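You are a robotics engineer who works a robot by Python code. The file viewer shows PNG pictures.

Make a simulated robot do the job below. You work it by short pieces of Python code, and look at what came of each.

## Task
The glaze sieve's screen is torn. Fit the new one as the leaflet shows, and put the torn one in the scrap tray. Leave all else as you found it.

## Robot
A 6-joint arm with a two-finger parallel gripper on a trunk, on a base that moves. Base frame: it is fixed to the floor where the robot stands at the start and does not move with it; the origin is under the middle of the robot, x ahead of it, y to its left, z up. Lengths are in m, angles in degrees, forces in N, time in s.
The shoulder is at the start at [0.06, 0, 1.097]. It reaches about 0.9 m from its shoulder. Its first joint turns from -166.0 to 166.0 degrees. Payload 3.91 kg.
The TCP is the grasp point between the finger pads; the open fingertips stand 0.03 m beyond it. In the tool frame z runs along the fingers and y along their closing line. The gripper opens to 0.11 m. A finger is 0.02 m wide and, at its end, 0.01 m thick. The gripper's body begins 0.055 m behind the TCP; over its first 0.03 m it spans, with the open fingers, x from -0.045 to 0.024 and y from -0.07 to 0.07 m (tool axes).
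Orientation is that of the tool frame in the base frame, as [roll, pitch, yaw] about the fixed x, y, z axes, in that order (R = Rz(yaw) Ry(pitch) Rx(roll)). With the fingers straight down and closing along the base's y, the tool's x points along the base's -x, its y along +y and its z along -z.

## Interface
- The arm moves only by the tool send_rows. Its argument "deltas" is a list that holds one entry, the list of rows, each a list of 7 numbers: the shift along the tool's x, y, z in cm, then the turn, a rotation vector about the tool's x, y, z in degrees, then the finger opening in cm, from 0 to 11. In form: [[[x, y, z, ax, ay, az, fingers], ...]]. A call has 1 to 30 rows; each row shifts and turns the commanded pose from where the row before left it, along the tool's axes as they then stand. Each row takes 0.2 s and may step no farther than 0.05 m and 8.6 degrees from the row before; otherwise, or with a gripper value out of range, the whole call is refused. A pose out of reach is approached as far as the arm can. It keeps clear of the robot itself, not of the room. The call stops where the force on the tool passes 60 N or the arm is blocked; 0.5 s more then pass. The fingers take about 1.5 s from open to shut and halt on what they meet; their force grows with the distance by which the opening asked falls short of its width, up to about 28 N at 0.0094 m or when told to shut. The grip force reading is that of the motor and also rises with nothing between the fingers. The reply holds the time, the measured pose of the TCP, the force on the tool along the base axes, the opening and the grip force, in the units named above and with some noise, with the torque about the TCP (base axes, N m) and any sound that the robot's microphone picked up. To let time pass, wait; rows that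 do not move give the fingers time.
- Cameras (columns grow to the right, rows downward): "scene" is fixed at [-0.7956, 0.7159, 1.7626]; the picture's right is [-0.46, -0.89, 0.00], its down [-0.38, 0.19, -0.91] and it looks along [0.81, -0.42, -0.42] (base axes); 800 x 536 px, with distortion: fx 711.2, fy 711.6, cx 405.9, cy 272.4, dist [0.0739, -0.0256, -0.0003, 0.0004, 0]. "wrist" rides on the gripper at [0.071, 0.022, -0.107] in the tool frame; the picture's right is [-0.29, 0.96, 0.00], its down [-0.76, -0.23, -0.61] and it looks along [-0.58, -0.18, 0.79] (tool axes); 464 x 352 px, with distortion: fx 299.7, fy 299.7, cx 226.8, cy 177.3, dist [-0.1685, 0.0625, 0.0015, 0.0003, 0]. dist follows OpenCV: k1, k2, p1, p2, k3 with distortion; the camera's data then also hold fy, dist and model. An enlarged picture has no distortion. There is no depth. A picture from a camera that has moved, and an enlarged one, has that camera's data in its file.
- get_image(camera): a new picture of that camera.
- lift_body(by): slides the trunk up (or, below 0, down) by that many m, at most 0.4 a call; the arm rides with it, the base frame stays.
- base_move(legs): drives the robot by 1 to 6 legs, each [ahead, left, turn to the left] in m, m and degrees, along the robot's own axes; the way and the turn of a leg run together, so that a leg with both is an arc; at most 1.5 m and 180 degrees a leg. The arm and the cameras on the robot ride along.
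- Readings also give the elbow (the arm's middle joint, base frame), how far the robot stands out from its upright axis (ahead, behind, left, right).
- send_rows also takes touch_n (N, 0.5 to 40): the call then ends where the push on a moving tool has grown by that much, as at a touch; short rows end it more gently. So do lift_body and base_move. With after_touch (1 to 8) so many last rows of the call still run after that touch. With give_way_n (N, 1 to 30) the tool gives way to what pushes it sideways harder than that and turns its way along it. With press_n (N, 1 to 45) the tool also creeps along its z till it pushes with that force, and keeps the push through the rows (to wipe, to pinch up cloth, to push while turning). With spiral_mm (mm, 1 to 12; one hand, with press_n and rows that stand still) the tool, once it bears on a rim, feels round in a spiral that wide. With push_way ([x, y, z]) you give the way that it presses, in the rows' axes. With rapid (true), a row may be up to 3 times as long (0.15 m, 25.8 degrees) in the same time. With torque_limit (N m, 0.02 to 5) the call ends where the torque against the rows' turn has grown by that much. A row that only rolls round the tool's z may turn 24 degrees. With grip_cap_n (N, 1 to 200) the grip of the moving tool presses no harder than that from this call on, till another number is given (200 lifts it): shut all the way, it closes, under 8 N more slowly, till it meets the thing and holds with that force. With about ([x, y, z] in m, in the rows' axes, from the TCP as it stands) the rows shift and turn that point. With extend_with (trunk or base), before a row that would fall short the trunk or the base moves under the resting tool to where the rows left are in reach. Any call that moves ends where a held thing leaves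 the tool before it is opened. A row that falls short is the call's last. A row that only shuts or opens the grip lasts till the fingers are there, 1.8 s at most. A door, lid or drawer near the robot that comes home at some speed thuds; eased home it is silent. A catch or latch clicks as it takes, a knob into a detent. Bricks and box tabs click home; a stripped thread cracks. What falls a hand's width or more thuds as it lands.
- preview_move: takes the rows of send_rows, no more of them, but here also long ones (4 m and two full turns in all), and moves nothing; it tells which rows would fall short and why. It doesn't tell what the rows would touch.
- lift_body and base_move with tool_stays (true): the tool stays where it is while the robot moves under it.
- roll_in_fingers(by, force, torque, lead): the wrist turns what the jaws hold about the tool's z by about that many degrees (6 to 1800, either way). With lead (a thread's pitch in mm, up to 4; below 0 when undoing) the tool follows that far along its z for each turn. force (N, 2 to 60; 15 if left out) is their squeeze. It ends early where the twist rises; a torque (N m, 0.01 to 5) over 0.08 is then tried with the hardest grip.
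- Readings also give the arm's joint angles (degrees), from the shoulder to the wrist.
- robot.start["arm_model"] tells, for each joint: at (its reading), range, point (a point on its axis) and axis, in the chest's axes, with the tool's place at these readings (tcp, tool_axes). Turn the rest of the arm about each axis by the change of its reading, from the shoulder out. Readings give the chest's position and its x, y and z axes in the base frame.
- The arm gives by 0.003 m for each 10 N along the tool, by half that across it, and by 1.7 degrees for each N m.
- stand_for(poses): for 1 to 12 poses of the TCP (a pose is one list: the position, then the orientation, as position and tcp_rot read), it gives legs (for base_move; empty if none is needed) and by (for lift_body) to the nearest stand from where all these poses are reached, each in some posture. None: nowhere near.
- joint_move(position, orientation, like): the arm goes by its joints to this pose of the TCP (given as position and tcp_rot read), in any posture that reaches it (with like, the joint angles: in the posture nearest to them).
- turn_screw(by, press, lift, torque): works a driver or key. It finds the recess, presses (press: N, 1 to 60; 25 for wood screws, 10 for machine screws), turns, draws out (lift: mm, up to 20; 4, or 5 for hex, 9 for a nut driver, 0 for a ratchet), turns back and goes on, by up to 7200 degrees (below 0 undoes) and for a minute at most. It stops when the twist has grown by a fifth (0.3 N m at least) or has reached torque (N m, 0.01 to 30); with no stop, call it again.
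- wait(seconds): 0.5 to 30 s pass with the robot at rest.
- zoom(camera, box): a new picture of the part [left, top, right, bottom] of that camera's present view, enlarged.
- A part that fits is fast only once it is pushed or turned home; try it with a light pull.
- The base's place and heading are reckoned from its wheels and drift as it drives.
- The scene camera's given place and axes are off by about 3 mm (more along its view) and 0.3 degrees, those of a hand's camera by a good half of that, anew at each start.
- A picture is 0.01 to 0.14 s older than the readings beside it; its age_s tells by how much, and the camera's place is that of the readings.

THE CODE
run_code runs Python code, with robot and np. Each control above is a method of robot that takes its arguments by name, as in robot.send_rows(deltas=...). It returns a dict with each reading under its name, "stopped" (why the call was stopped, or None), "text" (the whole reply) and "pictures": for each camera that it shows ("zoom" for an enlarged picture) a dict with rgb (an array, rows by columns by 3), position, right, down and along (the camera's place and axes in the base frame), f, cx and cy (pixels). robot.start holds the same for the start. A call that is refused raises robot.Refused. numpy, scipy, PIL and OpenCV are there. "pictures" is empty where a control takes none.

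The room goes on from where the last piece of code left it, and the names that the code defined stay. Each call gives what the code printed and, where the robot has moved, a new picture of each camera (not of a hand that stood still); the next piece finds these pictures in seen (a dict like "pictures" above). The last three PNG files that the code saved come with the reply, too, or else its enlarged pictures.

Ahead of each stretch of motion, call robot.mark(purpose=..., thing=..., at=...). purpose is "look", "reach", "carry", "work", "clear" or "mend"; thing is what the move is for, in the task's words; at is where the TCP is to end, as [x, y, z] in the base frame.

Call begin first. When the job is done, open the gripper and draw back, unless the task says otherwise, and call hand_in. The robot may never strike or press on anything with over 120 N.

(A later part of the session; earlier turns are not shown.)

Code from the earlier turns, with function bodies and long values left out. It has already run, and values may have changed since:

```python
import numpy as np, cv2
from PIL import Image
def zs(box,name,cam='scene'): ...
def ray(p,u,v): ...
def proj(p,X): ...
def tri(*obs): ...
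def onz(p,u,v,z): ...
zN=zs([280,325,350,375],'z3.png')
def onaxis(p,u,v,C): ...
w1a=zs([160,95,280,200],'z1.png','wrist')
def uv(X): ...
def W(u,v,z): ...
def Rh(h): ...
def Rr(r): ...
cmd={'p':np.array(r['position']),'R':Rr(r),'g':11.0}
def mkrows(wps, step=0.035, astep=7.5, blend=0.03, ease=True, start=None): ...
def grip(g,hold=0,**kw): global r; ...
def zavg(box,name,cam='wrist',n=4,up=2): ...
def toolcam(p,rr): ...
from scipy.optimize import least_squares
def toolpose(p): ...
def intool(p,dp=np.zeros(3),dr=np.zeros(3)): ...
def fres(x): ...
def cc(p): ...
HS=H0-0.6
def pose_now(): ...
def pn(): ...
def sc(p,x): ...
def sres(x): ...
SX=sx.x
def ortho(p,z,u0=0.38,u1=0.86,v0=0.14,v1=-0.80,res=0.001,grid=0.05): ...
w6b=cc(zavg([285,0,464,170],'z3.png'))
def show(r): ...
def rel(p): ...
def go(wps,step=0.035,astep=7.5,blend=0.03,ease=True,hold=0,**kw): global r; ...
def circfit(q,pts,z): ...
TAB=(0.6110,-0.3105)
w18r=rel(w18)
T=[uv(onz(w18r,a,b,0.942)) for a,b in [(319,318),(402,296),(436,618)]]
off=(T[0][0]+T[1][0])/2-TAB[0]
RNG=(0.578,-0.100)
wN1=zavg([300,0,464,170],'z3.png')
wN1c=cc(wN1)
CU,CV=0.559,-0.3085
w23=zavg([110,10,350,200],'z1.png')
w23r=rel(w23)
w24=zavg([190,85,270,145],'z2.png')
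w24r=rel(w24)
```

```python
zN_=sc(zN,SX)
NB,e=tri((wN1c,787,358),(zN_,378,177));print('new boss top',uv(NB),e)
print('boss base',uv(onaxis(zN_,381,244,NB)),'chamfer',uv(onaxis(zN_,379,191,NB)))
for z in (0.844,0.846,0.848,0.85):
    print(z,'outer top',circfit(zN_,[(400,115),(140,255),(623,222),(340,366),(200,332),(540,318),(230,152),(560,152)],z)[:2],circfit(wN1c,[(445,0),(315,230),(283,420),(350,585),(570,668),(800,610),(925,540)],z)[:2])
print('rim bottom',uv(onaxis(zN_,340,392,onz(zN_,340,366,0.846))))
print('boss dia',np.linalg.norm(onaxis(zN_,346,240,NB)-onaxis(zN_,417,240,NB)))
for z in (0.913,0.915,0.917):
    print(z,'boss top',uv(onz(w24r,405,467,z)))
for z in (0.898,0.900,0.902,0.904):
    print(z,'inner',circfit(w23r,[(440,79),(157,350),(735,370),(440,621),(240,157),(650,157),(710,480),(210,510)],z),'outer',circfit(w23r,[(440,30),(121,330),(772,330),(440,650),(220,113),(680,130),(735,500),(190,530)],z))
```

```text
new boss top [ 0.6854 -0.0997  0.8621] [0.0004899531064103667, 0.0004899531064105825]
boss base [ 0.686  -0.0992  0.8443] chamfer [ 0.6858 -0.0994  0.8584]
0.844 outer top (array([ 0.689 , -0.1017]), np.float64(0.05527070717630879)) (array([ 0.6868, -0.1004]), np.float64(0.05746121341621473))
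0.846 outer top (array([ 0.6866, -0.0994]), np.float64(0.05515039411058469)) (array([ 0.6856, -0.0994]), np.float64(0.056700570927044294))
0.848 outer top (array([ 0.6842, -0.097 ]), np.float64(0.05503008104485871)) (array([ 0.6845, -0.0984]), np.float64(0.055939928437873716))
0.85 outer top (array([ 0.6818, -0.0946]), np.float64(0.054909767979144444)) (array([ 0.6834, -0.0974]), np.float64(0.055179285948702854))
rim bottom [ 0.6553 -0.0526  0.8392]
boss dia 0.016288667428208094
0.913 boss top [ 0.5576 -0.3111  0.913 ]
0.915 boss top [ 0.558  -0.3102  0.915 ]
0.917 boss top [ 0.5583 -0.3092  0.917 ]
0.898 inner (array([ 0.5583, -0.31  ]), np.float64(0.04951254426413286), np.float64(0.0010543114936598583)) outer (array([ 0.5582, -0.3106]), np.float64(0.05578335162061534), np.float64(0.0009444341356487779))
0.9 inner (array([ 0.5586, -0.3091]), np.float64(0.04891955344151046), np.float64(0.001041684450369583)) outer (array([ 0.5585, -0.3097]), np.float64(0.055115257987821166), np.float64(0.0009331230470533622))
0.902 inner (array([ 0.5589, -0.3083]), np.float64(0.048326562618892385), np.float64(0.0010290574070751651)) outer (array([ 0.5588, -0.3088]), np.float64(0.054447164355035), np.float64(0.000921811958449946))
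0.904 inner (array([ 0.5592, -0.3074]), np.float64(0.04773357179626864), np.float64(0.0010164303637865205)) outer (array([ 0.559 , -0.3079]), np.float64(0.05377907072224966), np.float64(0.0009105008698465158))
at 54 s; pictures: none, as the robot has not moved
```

```python
w1a_=cc(w1a)
for n,a,b in [('speck1',(534,342),(263,201)),('speck2',(365,447),(213,145)),('speck3',(337,236),(311,115))]:
    X,e=tri((w6b,*a),(w1a_,*b));print(n,uv(X),np.round(e,4))
for z in (0.848,0.852,0.856):
    print(z,'near',[uv(onz(w6b,a,b,z))[:2] for a,b in [(212,330),(250,590)]],'far',[uv(onz(w6b,a,b,z))[:2] for a,b in [(815,130),(755,500)]],'right',[uv(onz(w6b,a,b,z))[:2] for a,b in [(380,646),(680,571)]],'left in',[uv(onz(w6b,a,b,z))[:2] for a,b in [(300,201),(700,79)]])
    print('   w1',[uv(onz(w1a_,a,b,z))[:2] for a,b in [(102,133),(333,74),(381,262),(175,309)]])
CU,CV=0.5584,-0.3095
go([(W(CU,CV,0.9295),Rh(HS),2.5)],step=0.012,touch_n=3);pn()
w25=zavg([110,20,350,210],'z1.png');w25r=rel(w25)
```

```text
speck1 [ 0.6942 -0.5653  0.8388] [0.0003 0.0003]
speck2 [ 0.6495 -0.5825  0.8374] [0.0002 0.0002]
speck3 [ 0.6464 -0.5226  0.8391] [0. 0.]
0.848 near [array([ 0.6117, -0.533 ]), array([ 0.6106, -0.6122])] far [array([ 0.7514, -0.5295]), array([ 0.7501, -0.6257])] right [array([ 0.6461, -0.644 ]), array([ 0.732 , -0.6436])] left in [array([ 0.6365, -0.5091]), array([ 0.7251, -0.5106])]
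   w1 [array([ 0.6184, -0.6382]), array([ 0.621 , -0.5038]), array([ 0.7534, -0.5063]), array([ 0.7518, -0.642 ])]
0.852 near [array([ 0.6111, -0.5316]), array([ 0.61  , -0.6097])] far [array([ 0.7489, -0.5281]), array([ 0.7476, -0.6229])] right [array([ 0.6451, -0.641 ]), array([ 0.7297, -0.6406])] left in [array([ 0.6356, -0.508 ]), array([ 0.723 , -0.5094])]
   w1 [array([ 0.6165, -0.6369]), array([ 0.6191, -0.5036]), array([ 0.7504, -0.506 ]), array([ 0.7488, -0.6406])]
0.856 near [array([ 0.6105, -0.5301]), array([ 0.6095, -0.6071])] far [array([ 0.7464, -0.5267]), array([ 0.7451, -0.6202])] right [array([ 0.644, -0.638]), array([ 0.7275, -0.6376])] left in [array([ 0.6347, -0.5069]), array([ 0.7208, -0.5083])]
   w1 [array([ 0.6145, -0.6356]), array([ 0.6172, -0.5033]), array([ 0.7474, -0.5058]), array([ 0.7458, -0.6393])]
t 56.2 uvz [ 0.5593 -0.309   0.9286] rot [-179.8, -0.2, 115.1] F [0.5, -0.4, 0.0] M [0.0, -0.02, 0.0] gap 0.0251 gf 0.0 | cmd [ 0.5584 -0.3095  0.9295]
pose [ 0.5583 -0.3086  0.9294] tilt u,v deg [-0.07  0.08] heading -64.83 tip [ 0.5583 -0.3086  0.8994]
at 56 s; pictures: scene, wrist, z1.png
```

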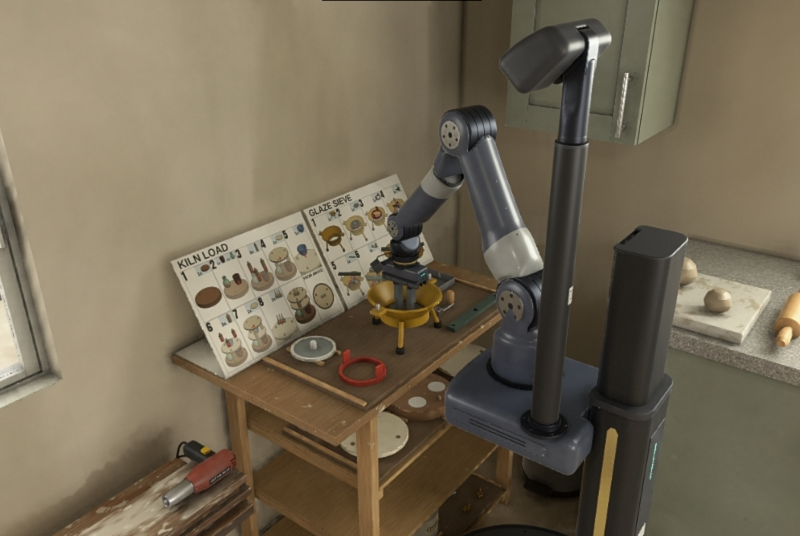

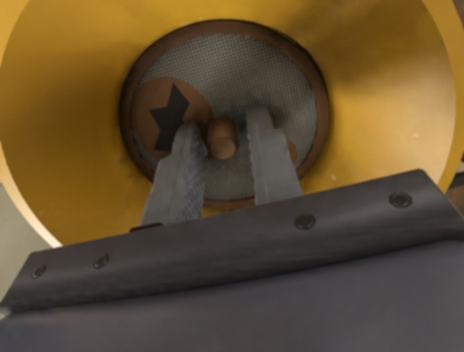

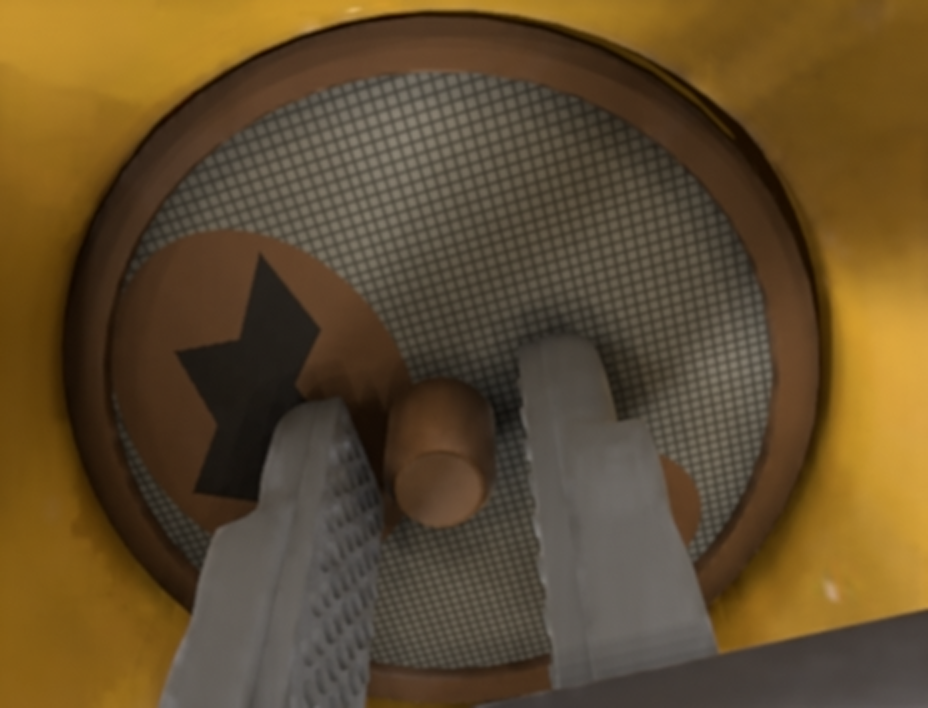

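```python
B=uv(onz(w25r,438,489,0.9155));print(B)
print('outer',circfit(w25r,[(440,14),(66,340),(818,340),(160,118),(735,145),(790,500),(110,510),(440,700)],0.901))
assert abs(B[0]-CU)<0.002
grip(0.0,hold=1)
screen_on=dict(p=cmd['p'].copy(),R=cmd['R'].copy())
w26=zavg([110,10,350,210],'z1.png')
TRAY=(0.682,-0.573)
robot.mark(purpose='carry',thing="torn screen",at=W(*TRAY,0.871).tolist())
go([(W(CU,CV,0.9545),Rh(HS),0)],step=0.005,touch_n=14);pn()
w27=zavg([110,10,350,210],'z2.png')
zG=zavg([365,260,445,325],'z3.png','scene',n=1,up=1)
```

```text
[ 0.5571 -0.3092  0.9155]
outer (array([ 0.5581, -0.3082]), np.float64(0.05419148585214539), np.float64(0.0007334302848349405))
t 57.0 uvz [ 0.5593 -0.3095  0.9291] rot [-179.8, -0.2, 115.1] F [0.2, 0.1, -0.3] M [-0.03, -0.02, 0.0] gap 0.0144 gf 27.4 | cmd [ 0.5584 -0.3095  0.9295]
    ['mean force: [0.14, 0.16, 0.05]']
t 58.9 uvz [ 0.5577 -0.3086  0.9544] rot [-179.8, -0.2, 115.1] F [0.5, 0.0, -0.1] M [-0.01, 0.01, 0.01] gap 0.0144 gf 28.3 | cmd [ 0.5584 -0.3095  0.9545]
pose [ 0.5577 -0.3095  0.9541] tilt u,v deg [-0.09  0.1 ] heading -64.73 tip [ 0.5577 -0.3095  0.9241]
at 59 s; pictures: scene, wrist, z1.png, z2.png, z3.png
```

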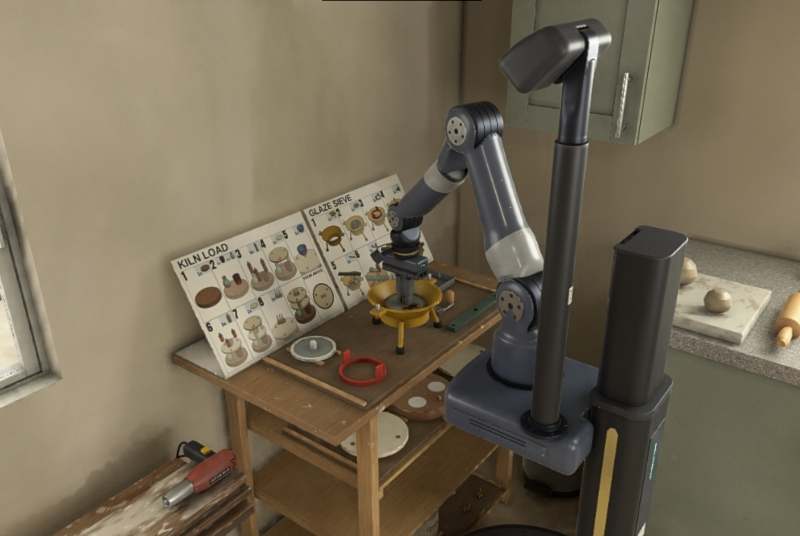

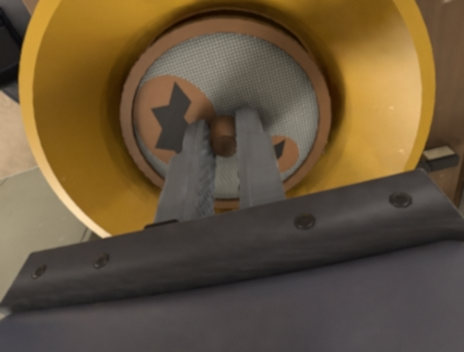

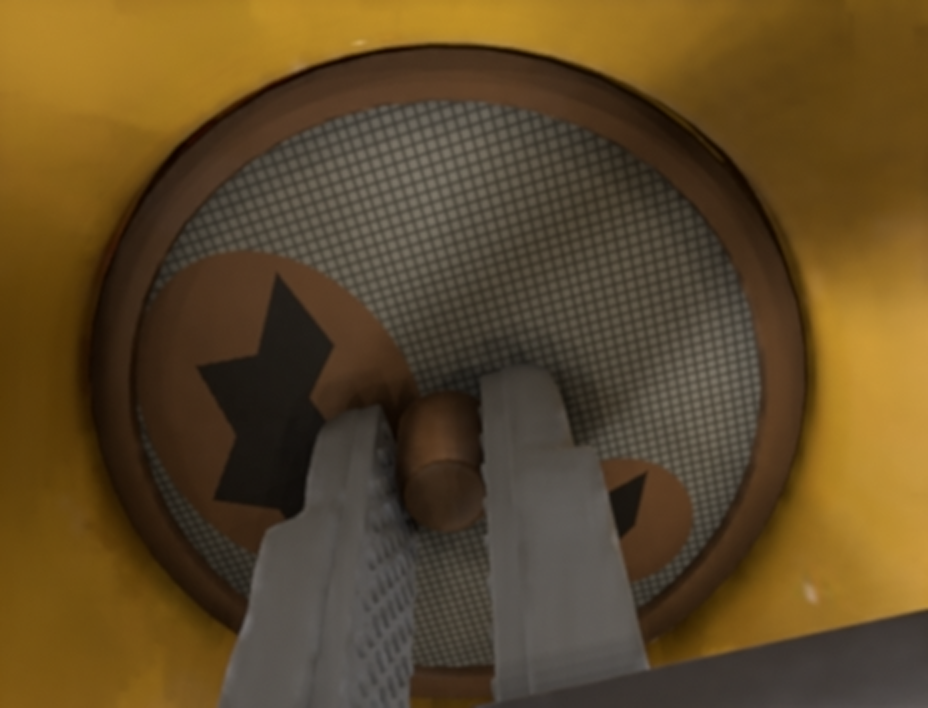

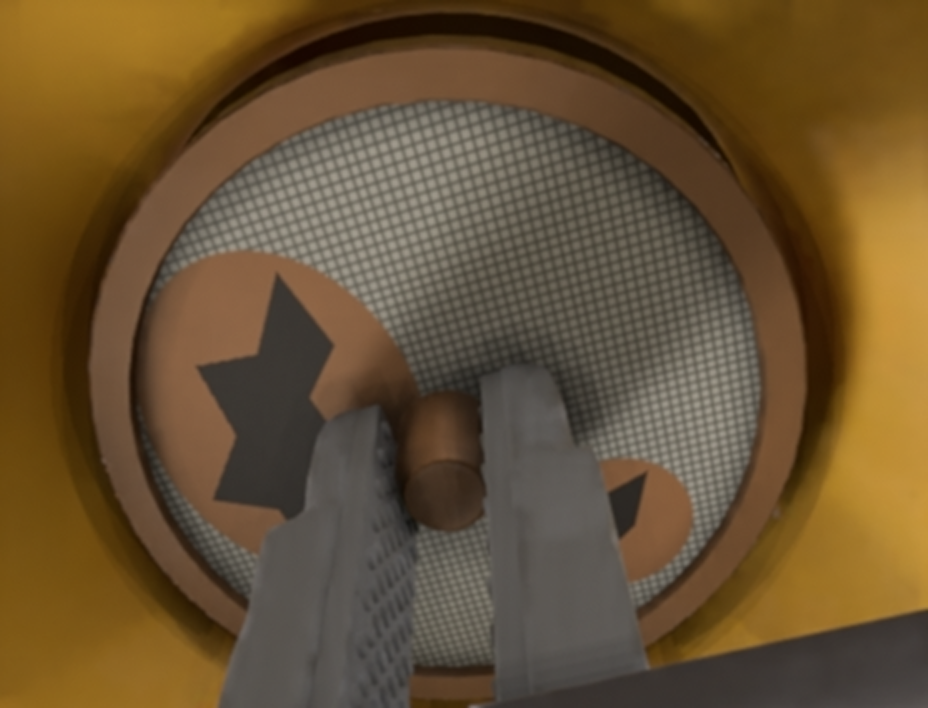

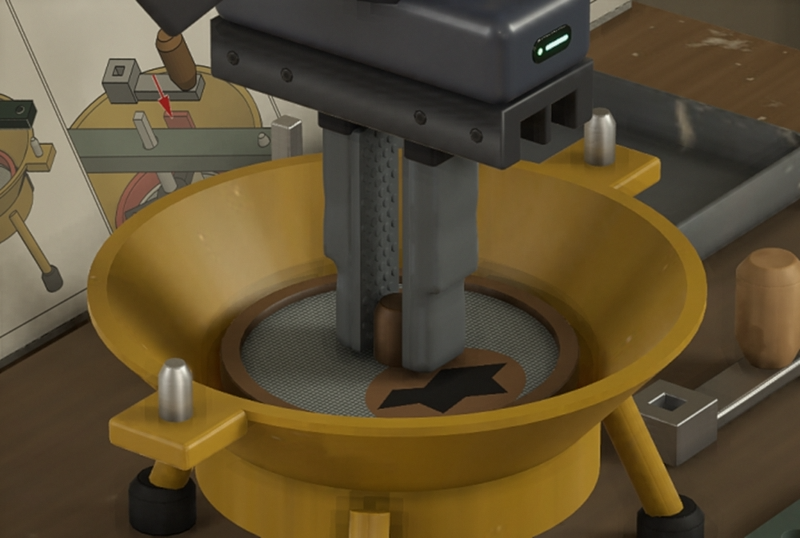

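```python
go([(W(CU,CV,1.022),Rh(HS),0),(W(*TRAY,1.022),Rh(HS),0),(W(*TRAY,0.898),Rh(HS),0)],blend=0.035,step=0.03);pn()
w28=zavg([80,0,380,230],'z1.png');w28r=rel(w28)
zG=zavg([395,235,475,305],'z2.png','scene',n=1,up=1)
```

```text
t 62.8 uvz [ 0.683  -0.5725  0.8964] rot [179.9, 0.1, 115.2] F [0.3, -0.2, -0.1] M [0.01, 0.0, 0.02] gap 0.0144 gf 28.0 | cmd [ 0.682 -0.573  0.898]
pose [ 0.6814 -0.5728  0.8969] tilt u,v deg [-0.09  0.  ] heading -64.72 tip [ 0.6814 -0.5728  0.8669]
at 63 s; pictures: scene, wrist, z1.png, z2.png
```

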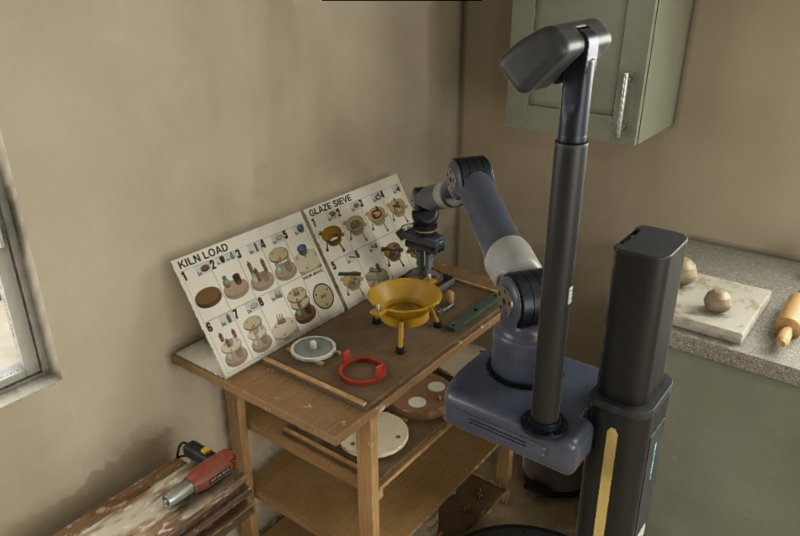

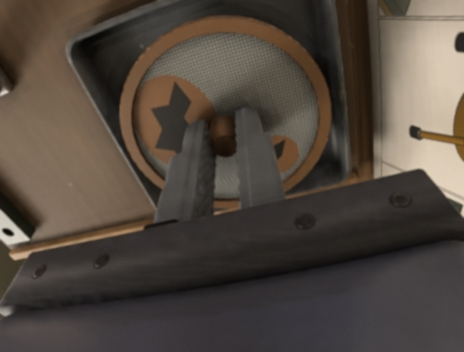

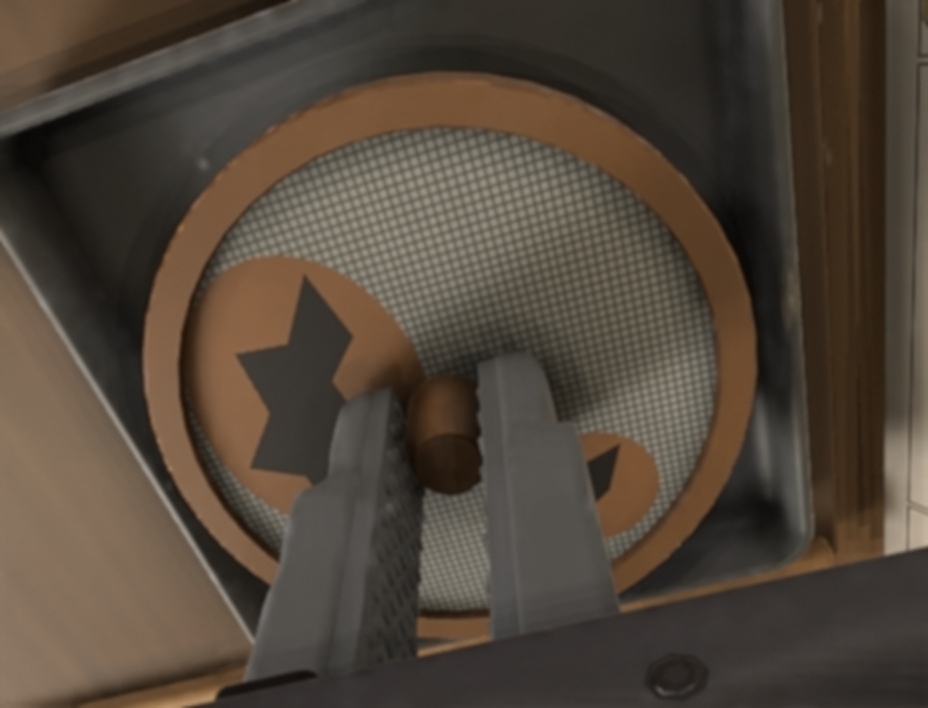

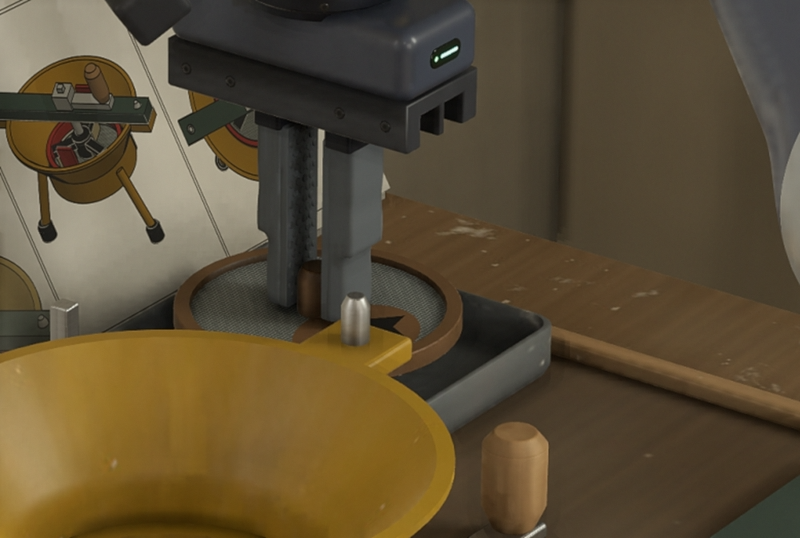

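```python
z=0.854
E=[uv(onz(w28r,a,b,z))[:2] for a,b in [(60,335),(220,590),(785,150),(805,480),(100,103),(290,30),(700,588)]];print(np.round(E,4).tolist())
m=[TRAY[0]-E[0][0],E[3][0]-TRAY[0],E[4][1]-TRAY[1],TRAY[1]-E[6][1]];print(m)
assert min(m)>0.060
go([(W(*TRAY,0.878),Rh(HS),0),(W(*TRAY,0.862),Rh(HS),0)],step=0.004,ease=False,touch_n=2.5);pn()
w29=zavg([60,0,400,230],'z1.png')
```

```text
[[0.6146, -0.54], [0.6144, -0.606], [0.7481, -0.5482], [0.7474, -0.616], [0.6433, -0.5078], [0.6767, -0.5078], [0.7221, -0.6394]]
[np.float64(0.06741373551370633), np.float64(0.06540813609073892), np.float64(0.06521734501506704), np.float64(0.06642555960403718)]
t 64.8 uvz [ 0.6821 -0.5731  0.8727] rot [179.9, 0.1, 115.2] F [0.6, -0.4, -0.3] M [-0.01, 0.02, 0.02] gap 0.0144 gf 28.5 | cmd [ 0.682  -0.573   0.8733]
    ["stopped in row 8: the force on the tool changed by as much as was asked; the commanded pose now lies on the row's line, as far along as the tool got"]
pose [ 0.6822 -0.5733  0.874 ] tilt u,v deg [-0.02 -0.05] heading -64.77 tip [ 0.6822 -0.5733  0.844 ]
at 65 s; pictures: scene, wrist, z1.png
```

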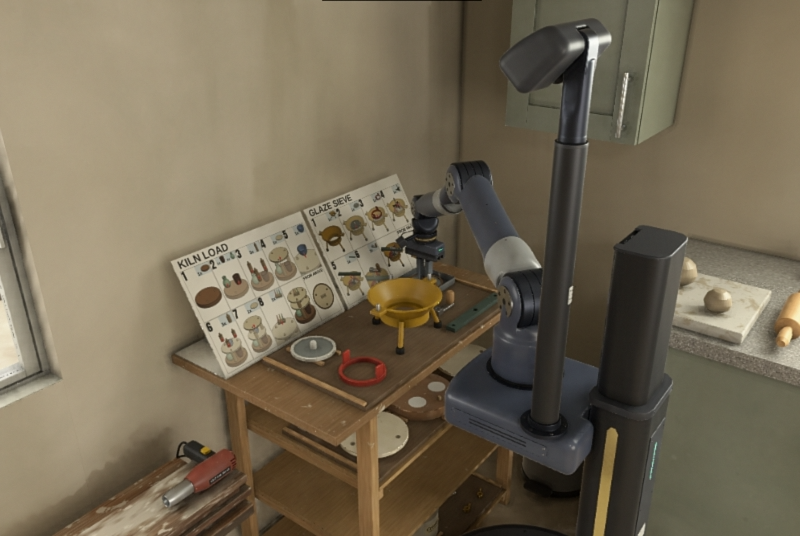

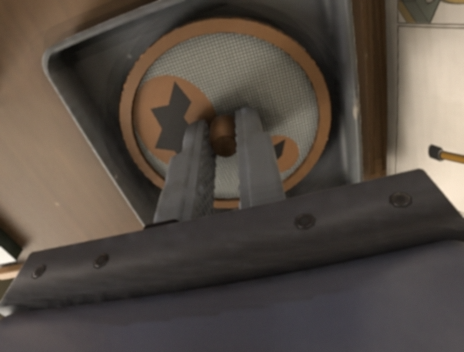

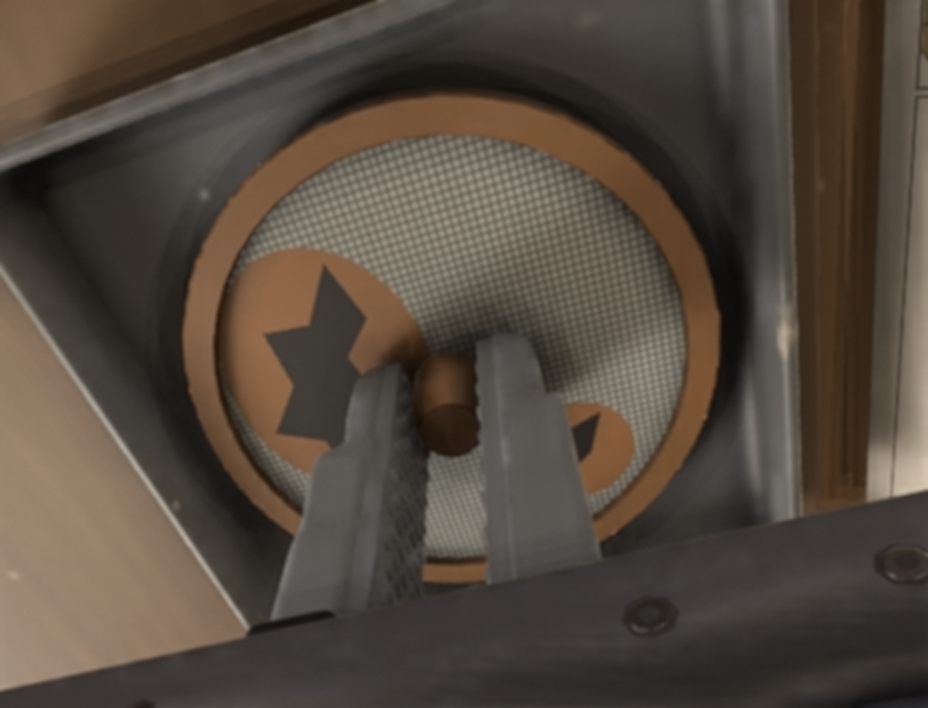

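```python
robot.mark(purpose='clear',thing="torn screen",at=W(*TRAY,0.95).tolist())
grip(3.0)
NS=(0.6855,-0.0995)
robot.mark(purpose='reach',thing="new screen",at=W(*NS,0.8765).tolist())
go([(W(*TRAY,1.005),Rh(HS),3.0),(W(*NS,1.005),Rh(HS),3.0),(W(*NS,0.904),Rh(HS),3.0)],blend=0.06,step=0.04);pn()
w30=zavg([110,10,350,200],'z1.png');w30r=rel(w30)
w31=zavg([190,85,270,145],'z2.png');w31r=rel(w31)
zG=zavg([365,255,465,330],'z3.png','scene',n=1,up=1)
```

```text
t 66.1 uvz [ 0.6823 -0.5722  0.8727] rot [-180.0, 0.1, 115.2] F [0.2, 0.2, 0.4] M [0.02, -0.02, -0.03] gap 0.0297 gf 0.1 | cmd [ 0.682  -0.573   0.8733]
    ['mean force: [0.11, 0.06, 0.05]']
t 71.0 uvz [ 0.6855 -0.1009  0.9044] rot [-180.0, 0.1, 115.2] F [-0.5, -0.1, -0.7] M [0.0, -0.02, 0.02] gap 0.0297 gf 0.1 | cmd [ 0.6855 -0.0995  0.904 ]
pose [ 0.6864 -0.0996  0.9052] tilt u,v deg [-0.08 -0.03] heading -64.74 tip [ 0.6864 -0.0997  0.8752]
at 71 s; pictures: scene, wrist, z1.png, z2.png, z3.png
```

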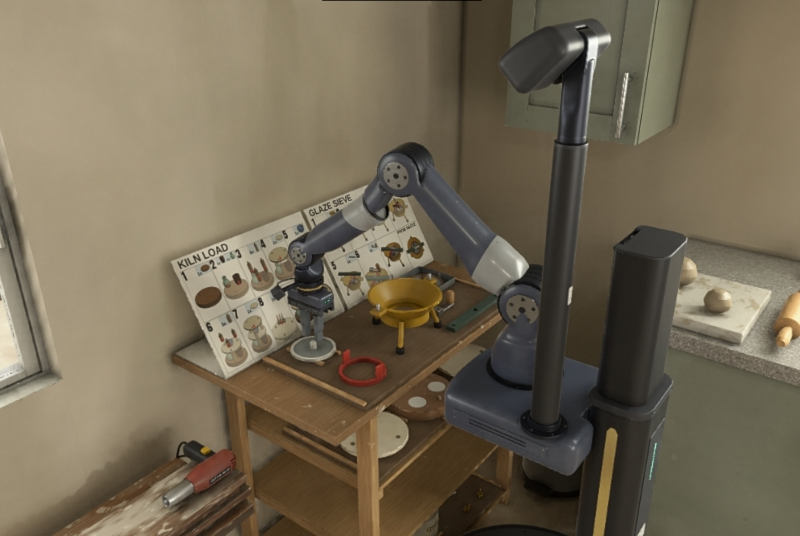

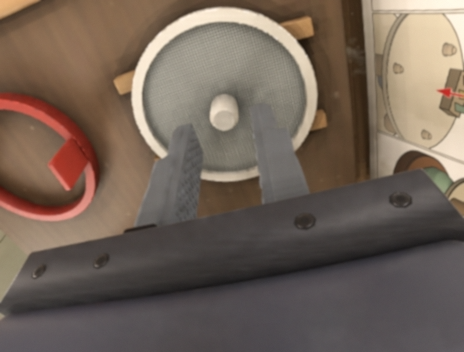

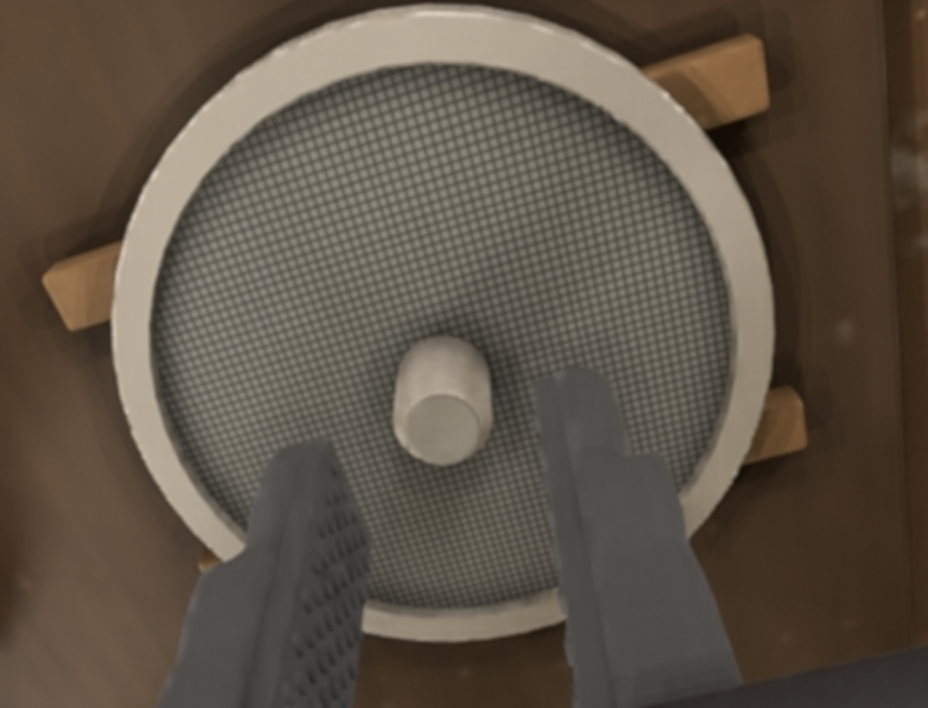

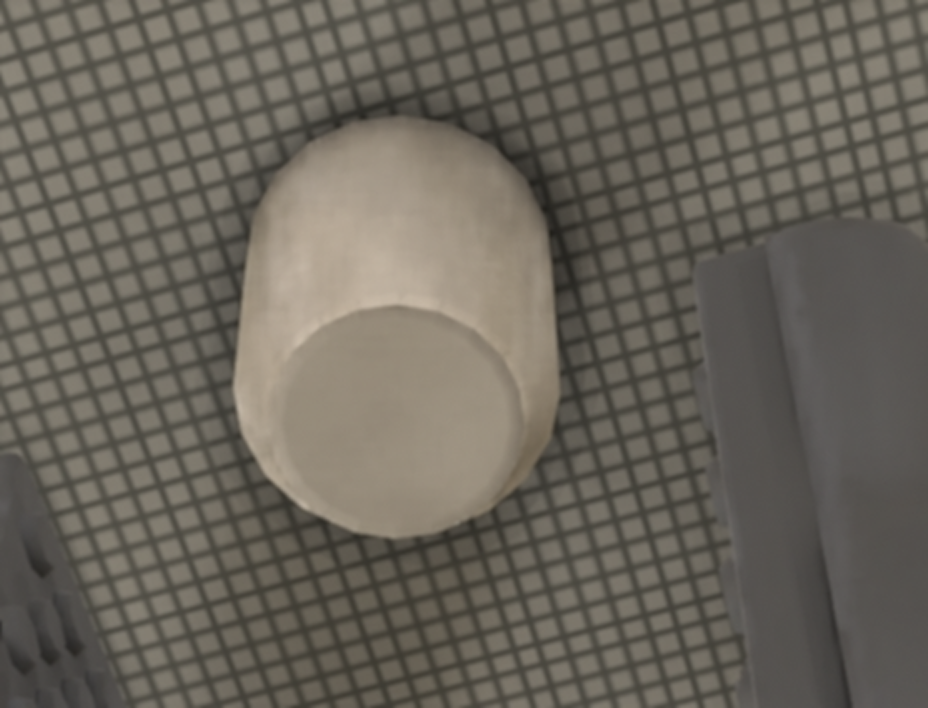

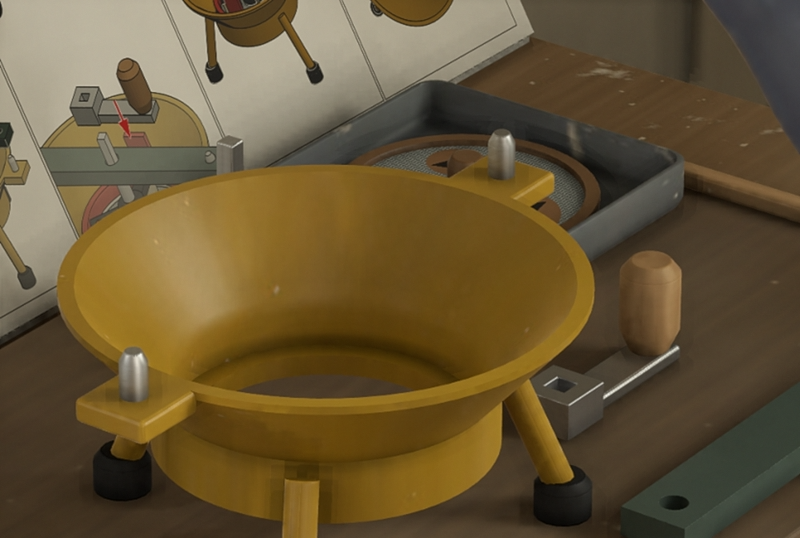

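```python
for z in (0.860,0.862,0.864): print(z,uv(onz(w31r,401,421,z)))
for z in (0.846,0.848,0.850):
    print(z,'inner',circfit(w30r,[(440,63),(150,330),(738,330),(440,613),(230,150),(650,145),(700,470),(200,500)],z),'outer',circfit(w30r,[(440,8),(112,320),(773,320),(440,642),(215,96),(675,104),(735,490),(180,516)],z))
```

```text
0.86 [ 0.6847 -0.0997  0.86  ]
0.862 [ 0.685  -0.0988  0.862 ]
0.864 [ 0.6853 -0.0978  0.864 ]
0.846 inner (array([ 0.6847, -0.0984]), np.float64(0.04920499233518322), np.float64(0.0008675696795540574)) outer (array([ 0.685 , -0.0988]), np.float64(0.055738939333807726), np.float64(0.0008857034744013739))
0.848 inner (array([ 0.685 , -0.0975]), np.float64(0.048612134729543156), np.float64(0.000857116567817659)) outer (array([ 0.6853, -0.0979]), np.float64(0.055067355973135654), np.float64(0.0008750318734877527))
0.85 inner (array([ 0.6853, -0.0967]), np.float64(0.04801927712390519), np.float64(0.0008466634560789221)) outer (array([ 0.6856, -0.0971]), np.float64(0.05439577261246608), np.float64(0.0008643602725735486))
at 71 s; pictures: none, as the robot has not moved
```

```python
NS=(0.6851,-0.0984)
go([(W(*NS,0.877),Rh(HS),2.4)],step=0.012,touch_n=3)
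grip(0.0,hold=1);pn()
w32=zavg([110,10,350,210],'z1.png');w32r=rel(w32)
```

```text
t 72.6 uvz [ 0.6856 -0.0975  0.8778] rot [-179.8, 0.1, 115.2] F [0.1, 0.4, 0.9] M [0.02, 0.01, -0.03] gap 0.0239 gf 0.2 | cmd [ 0.6851 -0.0984  0.877 ]
t 73.3 uvz [ 0.6857 -0.0974  0.8779] rot [-179.8, 0.2, 115.2] F [1.3, -0.4, 0.5] M [0.0, 0.02, -0.03] gap 0.0146 gf 28.2 | cmd [ 0.6851 -0.0984  0.877 ]
    ['mean force: [-0.29, -0.03, 0.23]']
pose [ 0.6847 -0.0975  0.8785] tilt u,v deg [-0.23 -0.14] heading -64.77 tip [ 0.6846 -0.0976  0.8485]
at 73 s; pictures: scene, wrist, z1.png
```

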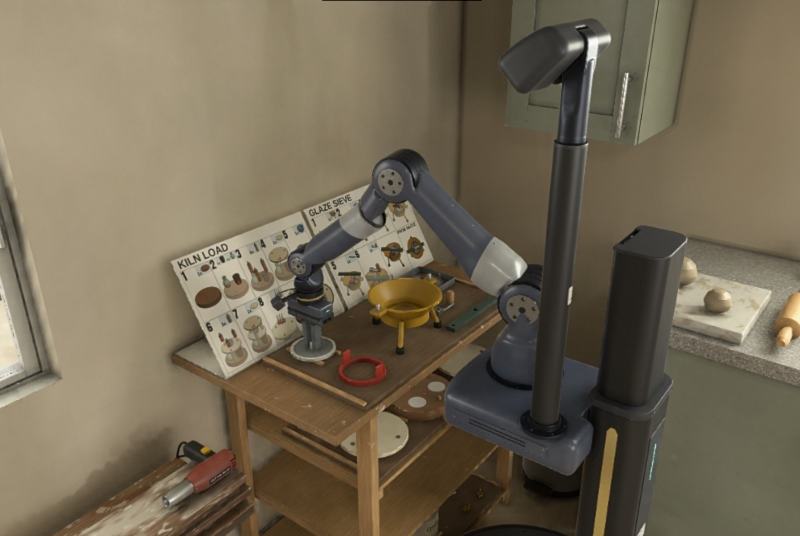

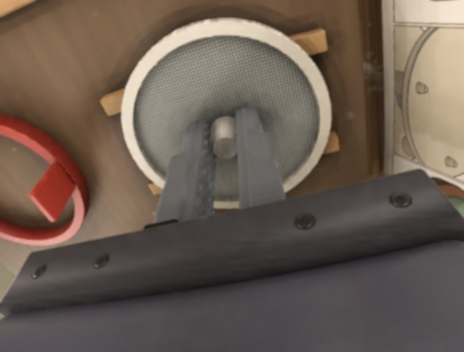

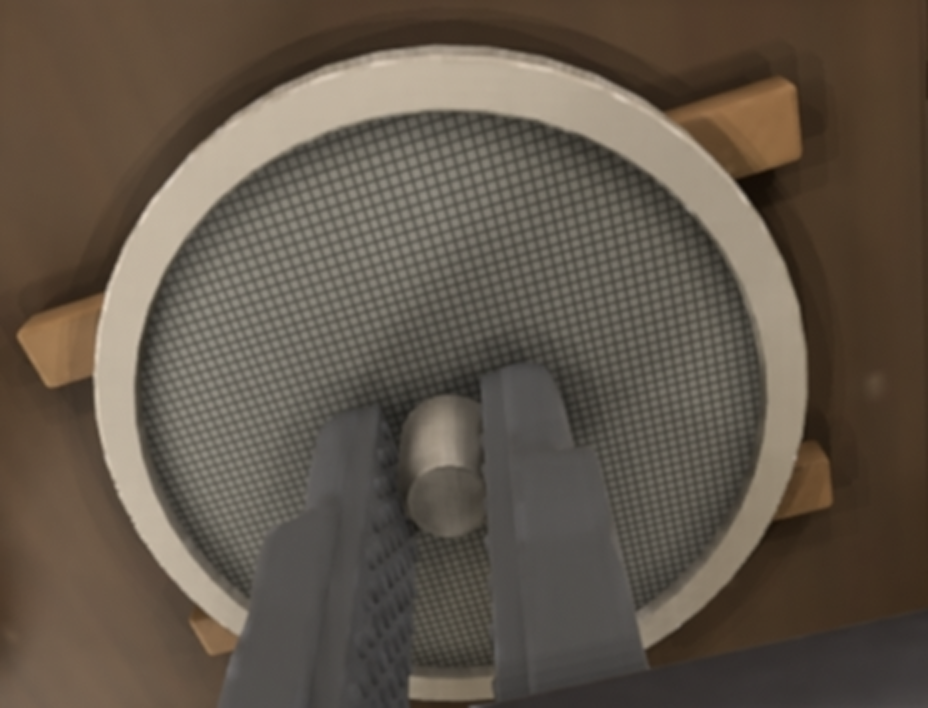

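```python
robot.mark(purpose='carry',thing="new screen",at=W(CU,CV,0.9295).tolist())
go([(W(*NS,1.022),Rh(HS),0),(W(CU,CV+0.0008,1.022),Rh(HS),0),(W(CU,CV+0.0008,0.9555),Rh(HS),0)],blend=0.035,step=0.03);pn()
w33=zavg([110,10,350,210],'z1.png');w33r=rel(w33)
w34=zavg([0,0,464,352],'z2.png');w34r=rel(w34)
zG=zavg([365,260,445,325],'z3.png','scene',n=1,up=1)
```

```text
t 77.2 uvz [ 0.5594 -0.3072  0.9561] rot [-179.8, 0.1, 115.2] F [0.0, -0.2, -0.2] M [0.04, -0.04, 0.03] gap 0.0146 gf 28.0 | cmd [ 0.5584 -0.3087  0.9555]
pose [ 0.5593 -0.3081  0.9533] tilt u,v deg [-0.19 -0.21] heading -64.71 tip [ 0.5592 -0.3082  0.9233]
at 77 s; pictures: scene, wrist, z1.png, z2.png, z3.png
```

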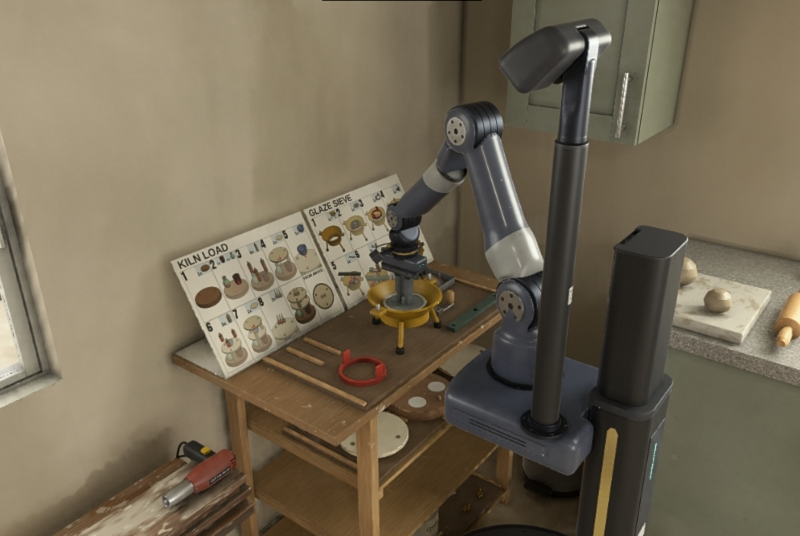

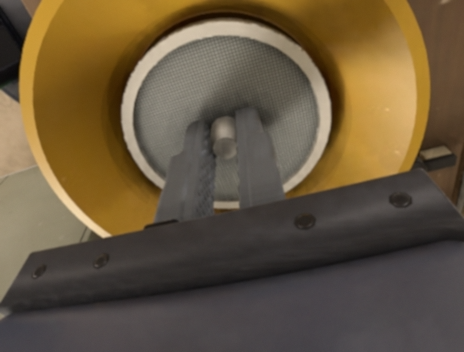

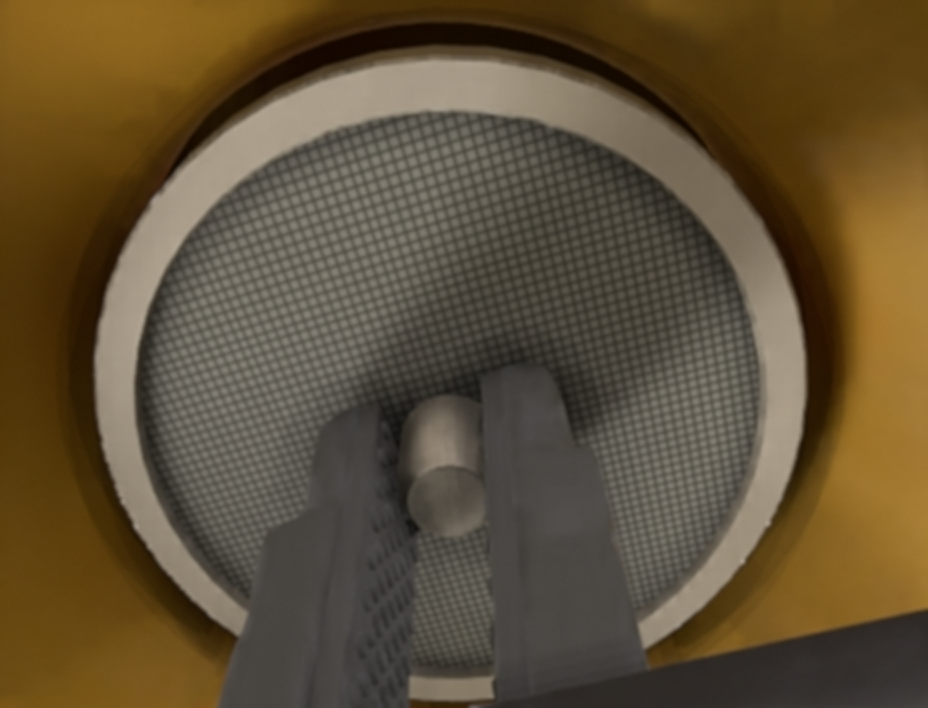

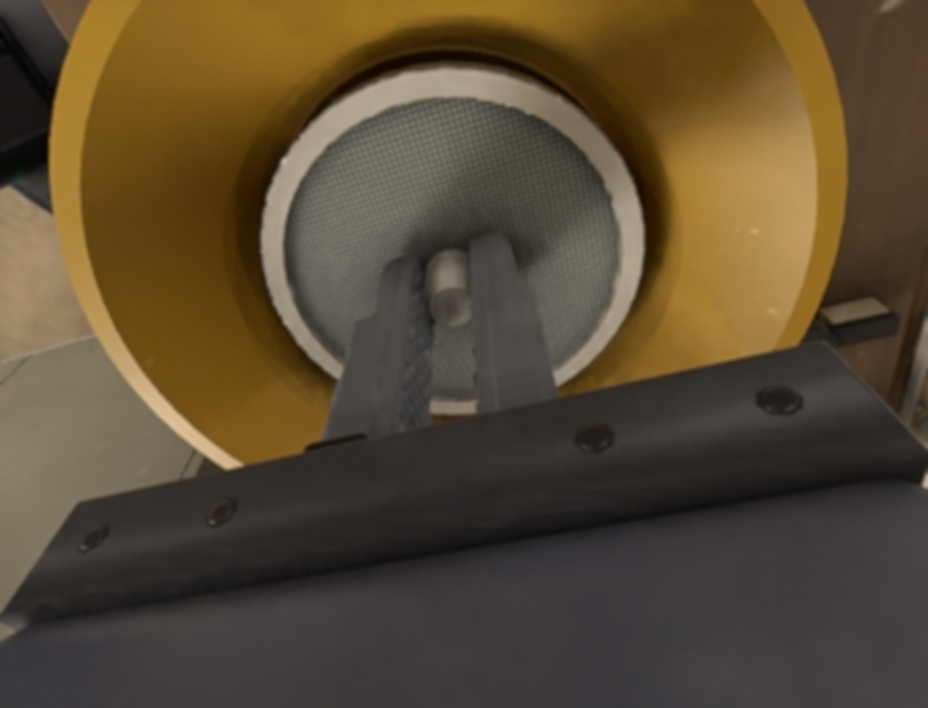

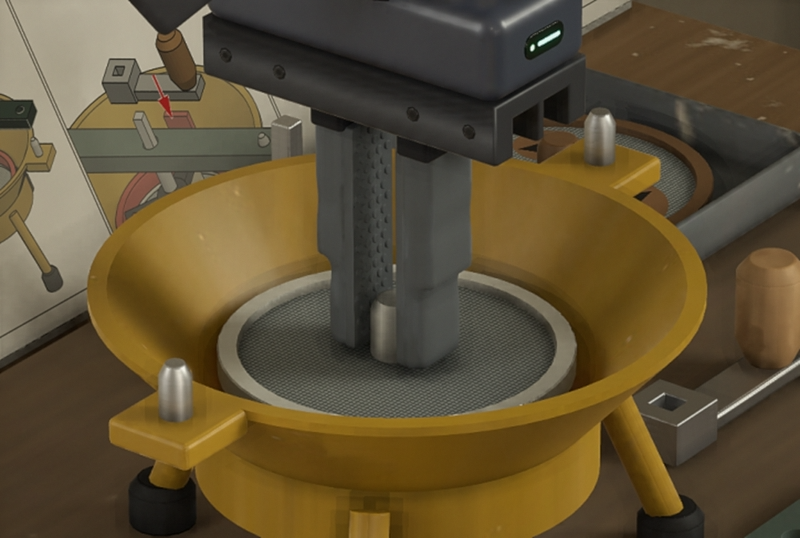

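```python
from scipy.ndimage import map_coordinates,gaussian_filter
def edgecirc(q,c,R,z,angs,w=0.003,dbg=None):
    im=gaussian_filter(q['rgb'].astype(float),(1,1,0));P=[];rs=np.linspace(-w,w,61);H,Wd=im.shape[:2]
    for a in np.radians(angs):
        X=np.array([W(c[0]+(R+d)*np.cos(a),c[1]+(R+d)*np.sin(a),z) for d in rs]);px=proj(q,X)
        if px.min()<2 or px[:,0].max()>Wd-3 or px[:,1].max()>H-3: continue
        v=np.stack([map_coordinates(im[...,k],[px[:,1],px[:,0]],order=1) for k in range(3)],1)
        g=np.linalg.norm(np.gradient(v,axis=0),axis=1);i=g.argmax()
        if 1<i<59:P.append(uv(X[i])[:2])
    P=np.array(P)
    s=least_squares(lambda x:(np.linalg.norm(P-x[:2],axis=1)-x[2])*1000,[c[0],c[1],R],loss='cauchy',f_scale=0.15)
    if dbg:
        o=q['rgb'].copy()
        for p in P: cv2.circle(o,tuple(int(round(t)) for t in proj(q,W(p[0],p[1],z))[0]),2,(0,255,0),-1)
        Image.fromarray(o).save(dbg)
    return np.round(s.x,4),len(P),round(float(np.median(np.abs(s.fun))),2)
A=np.arange(0,360,4)
for z in (0.943,0.945,0.947):
    print(z,'rim in',edgecirc(w34r,(CU,CV),0.089,z,A,w=0.003,dbg='z1.png'),'rim out',edgecirc(w34r,(CU,CV),0.0955,z,A,w=0.003))
for z in (0.925,0.9265,0.928):
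    print(z,'screen',edgecirc(w33r,(CU,CV),0.055,z,np.r_[-40:40:3,140:240:3,260:280:3],w=0.0025,dbg='z2.png'))
sv=dict(cmd);cmd['p']=W(CU,CV,0.9545);w27r=rel(w27);cmd.update(sv)
for z in (0.9255,):
    print('old screen',edgecirc(w27r,(CU,CV),0.055,z,np.r_[-40:40:3,140:240:3,260:280:3],w=0.0025))
print('bore old',edgecirc(w27r,(CU,CV),0.056,0.894,np.r_[50:130:2],w=0.004),'bore new',edgecirc(w33r,(CU,CV),0.056,0.894,np.r_[50:130:2],w=0.004))
```

```text
0.943 rim in (array([ 0.5577, -0.3095,  0.0907]), 48, 0.57) rim out (array([ 0.5604, -0.3112,  0.0944]), 49, 0.48)
0.945 rim in (array([ 0.5575, -0.3092,  0.0898]), 58, 0.18) rim out (array([ 0.5574, -0.3096,  0.0962]), 59, 0.17)
0.947 rim in (array([ 0.5578, -0.3086,  0.0885]), 61, 0.22) rim out (array([ 0.5578, -0.3087,  0.0945]), 58, 0.19)
0.925 screen (array([ 0.5585, -0.309 ,  0.055 ]), 61, 0.06)
0.9265 screen (array([ 0.5588, -0.3082,  0.0544]), 58, 0.08)
0.928 screen (array([ 0.559 , -0.3074,  0.0538]), 52, 0.08)
old screen (array([ 0.5585, -0.3083,  0.0545]), 60, 0.09)
bore old (array([ 0.5572, -0.3391,  0.0819]), 22, 0.08) bore new (array([ 0.5547, -0.321 ,  0.0641]), 22, 0.04)
at 77 s; pictures: z1.png, z2.png
```

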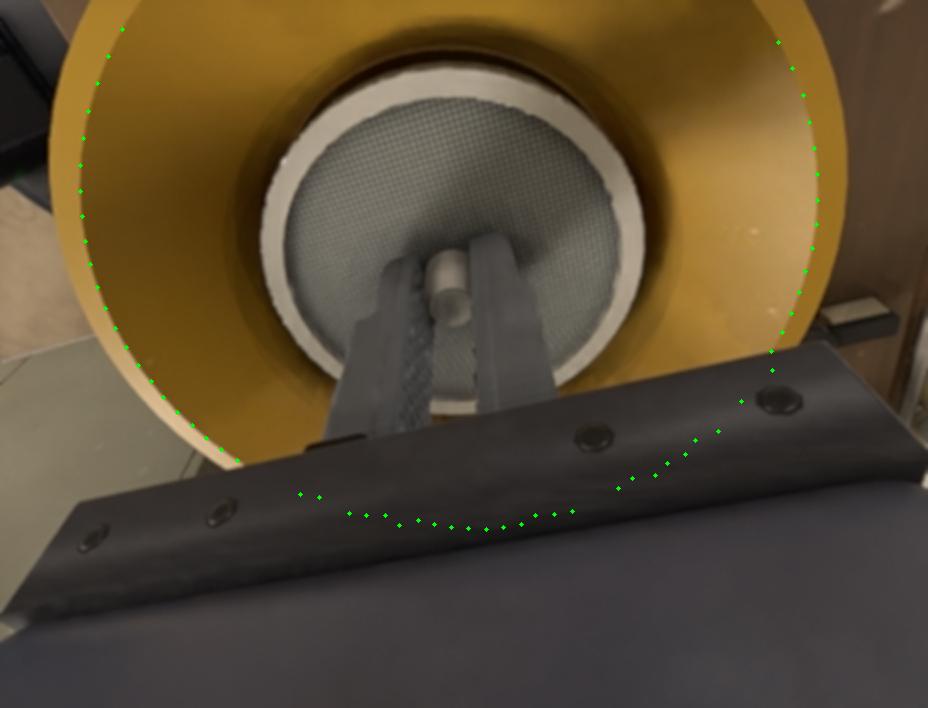

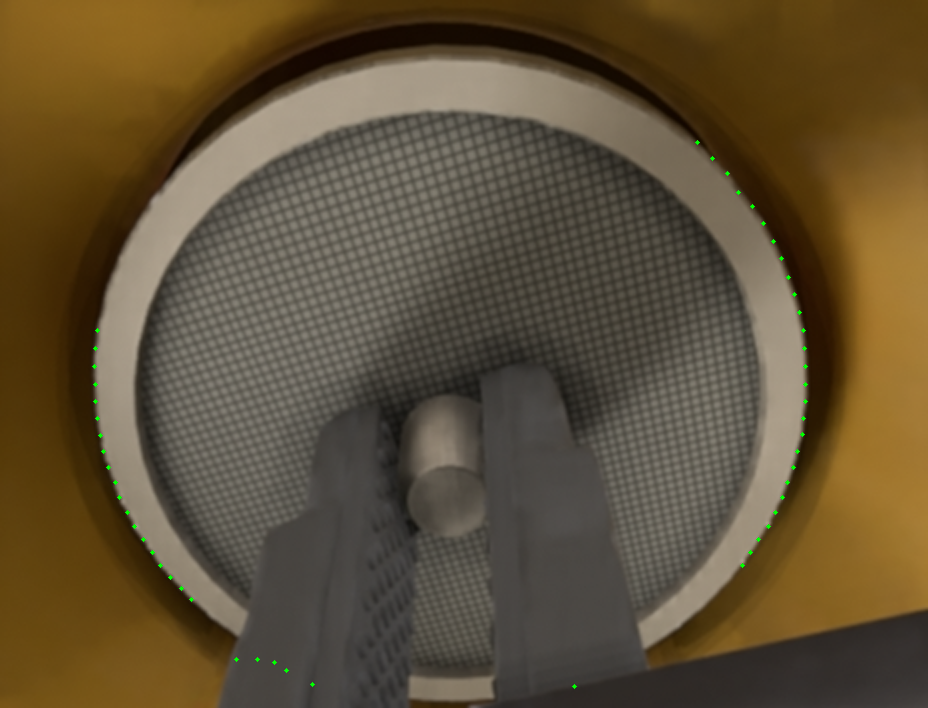

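```python
su,sv_=CU-0.001,CV+0.0003
go([(W(su,sv_,0.948),Rh(HS),0),(W(su,sv_,0.923),Rh(HS),0)],step=0.004,ease=False,blend=0.002,touch_n=4);pn()
w35=zavg([110,10,350,210],'z1.png');w35r=rel(w35)
zG=zavg([365,260,445,325],'z2.png','scene',n=1,up=1)
```

```text
t 78.5 uvz [ 0.5583 -0.3082  0.9474] rot [-179.7, 0.1, 115.2] F [0.3, -0.6, -0.2] M [0.01, 0.03, -0.03] gap 0.0146 gf 28.0 | cmd [ 0.5575 -0.3092  0.9481]
    ["stopped in row 4: the force on the tool changed by as much as was asked; the commanded pose now lies on the row's line, as far along as the tool got"]
pose [ 0.5567 -0.3084  0.9488] tilt u,v deg [-0.33 -0.15] heading -64.84 tip [ 0.5565 -0.3084  0.9188]
at 79 s; pictures: scene, wrist, z1.png, z2.png
```

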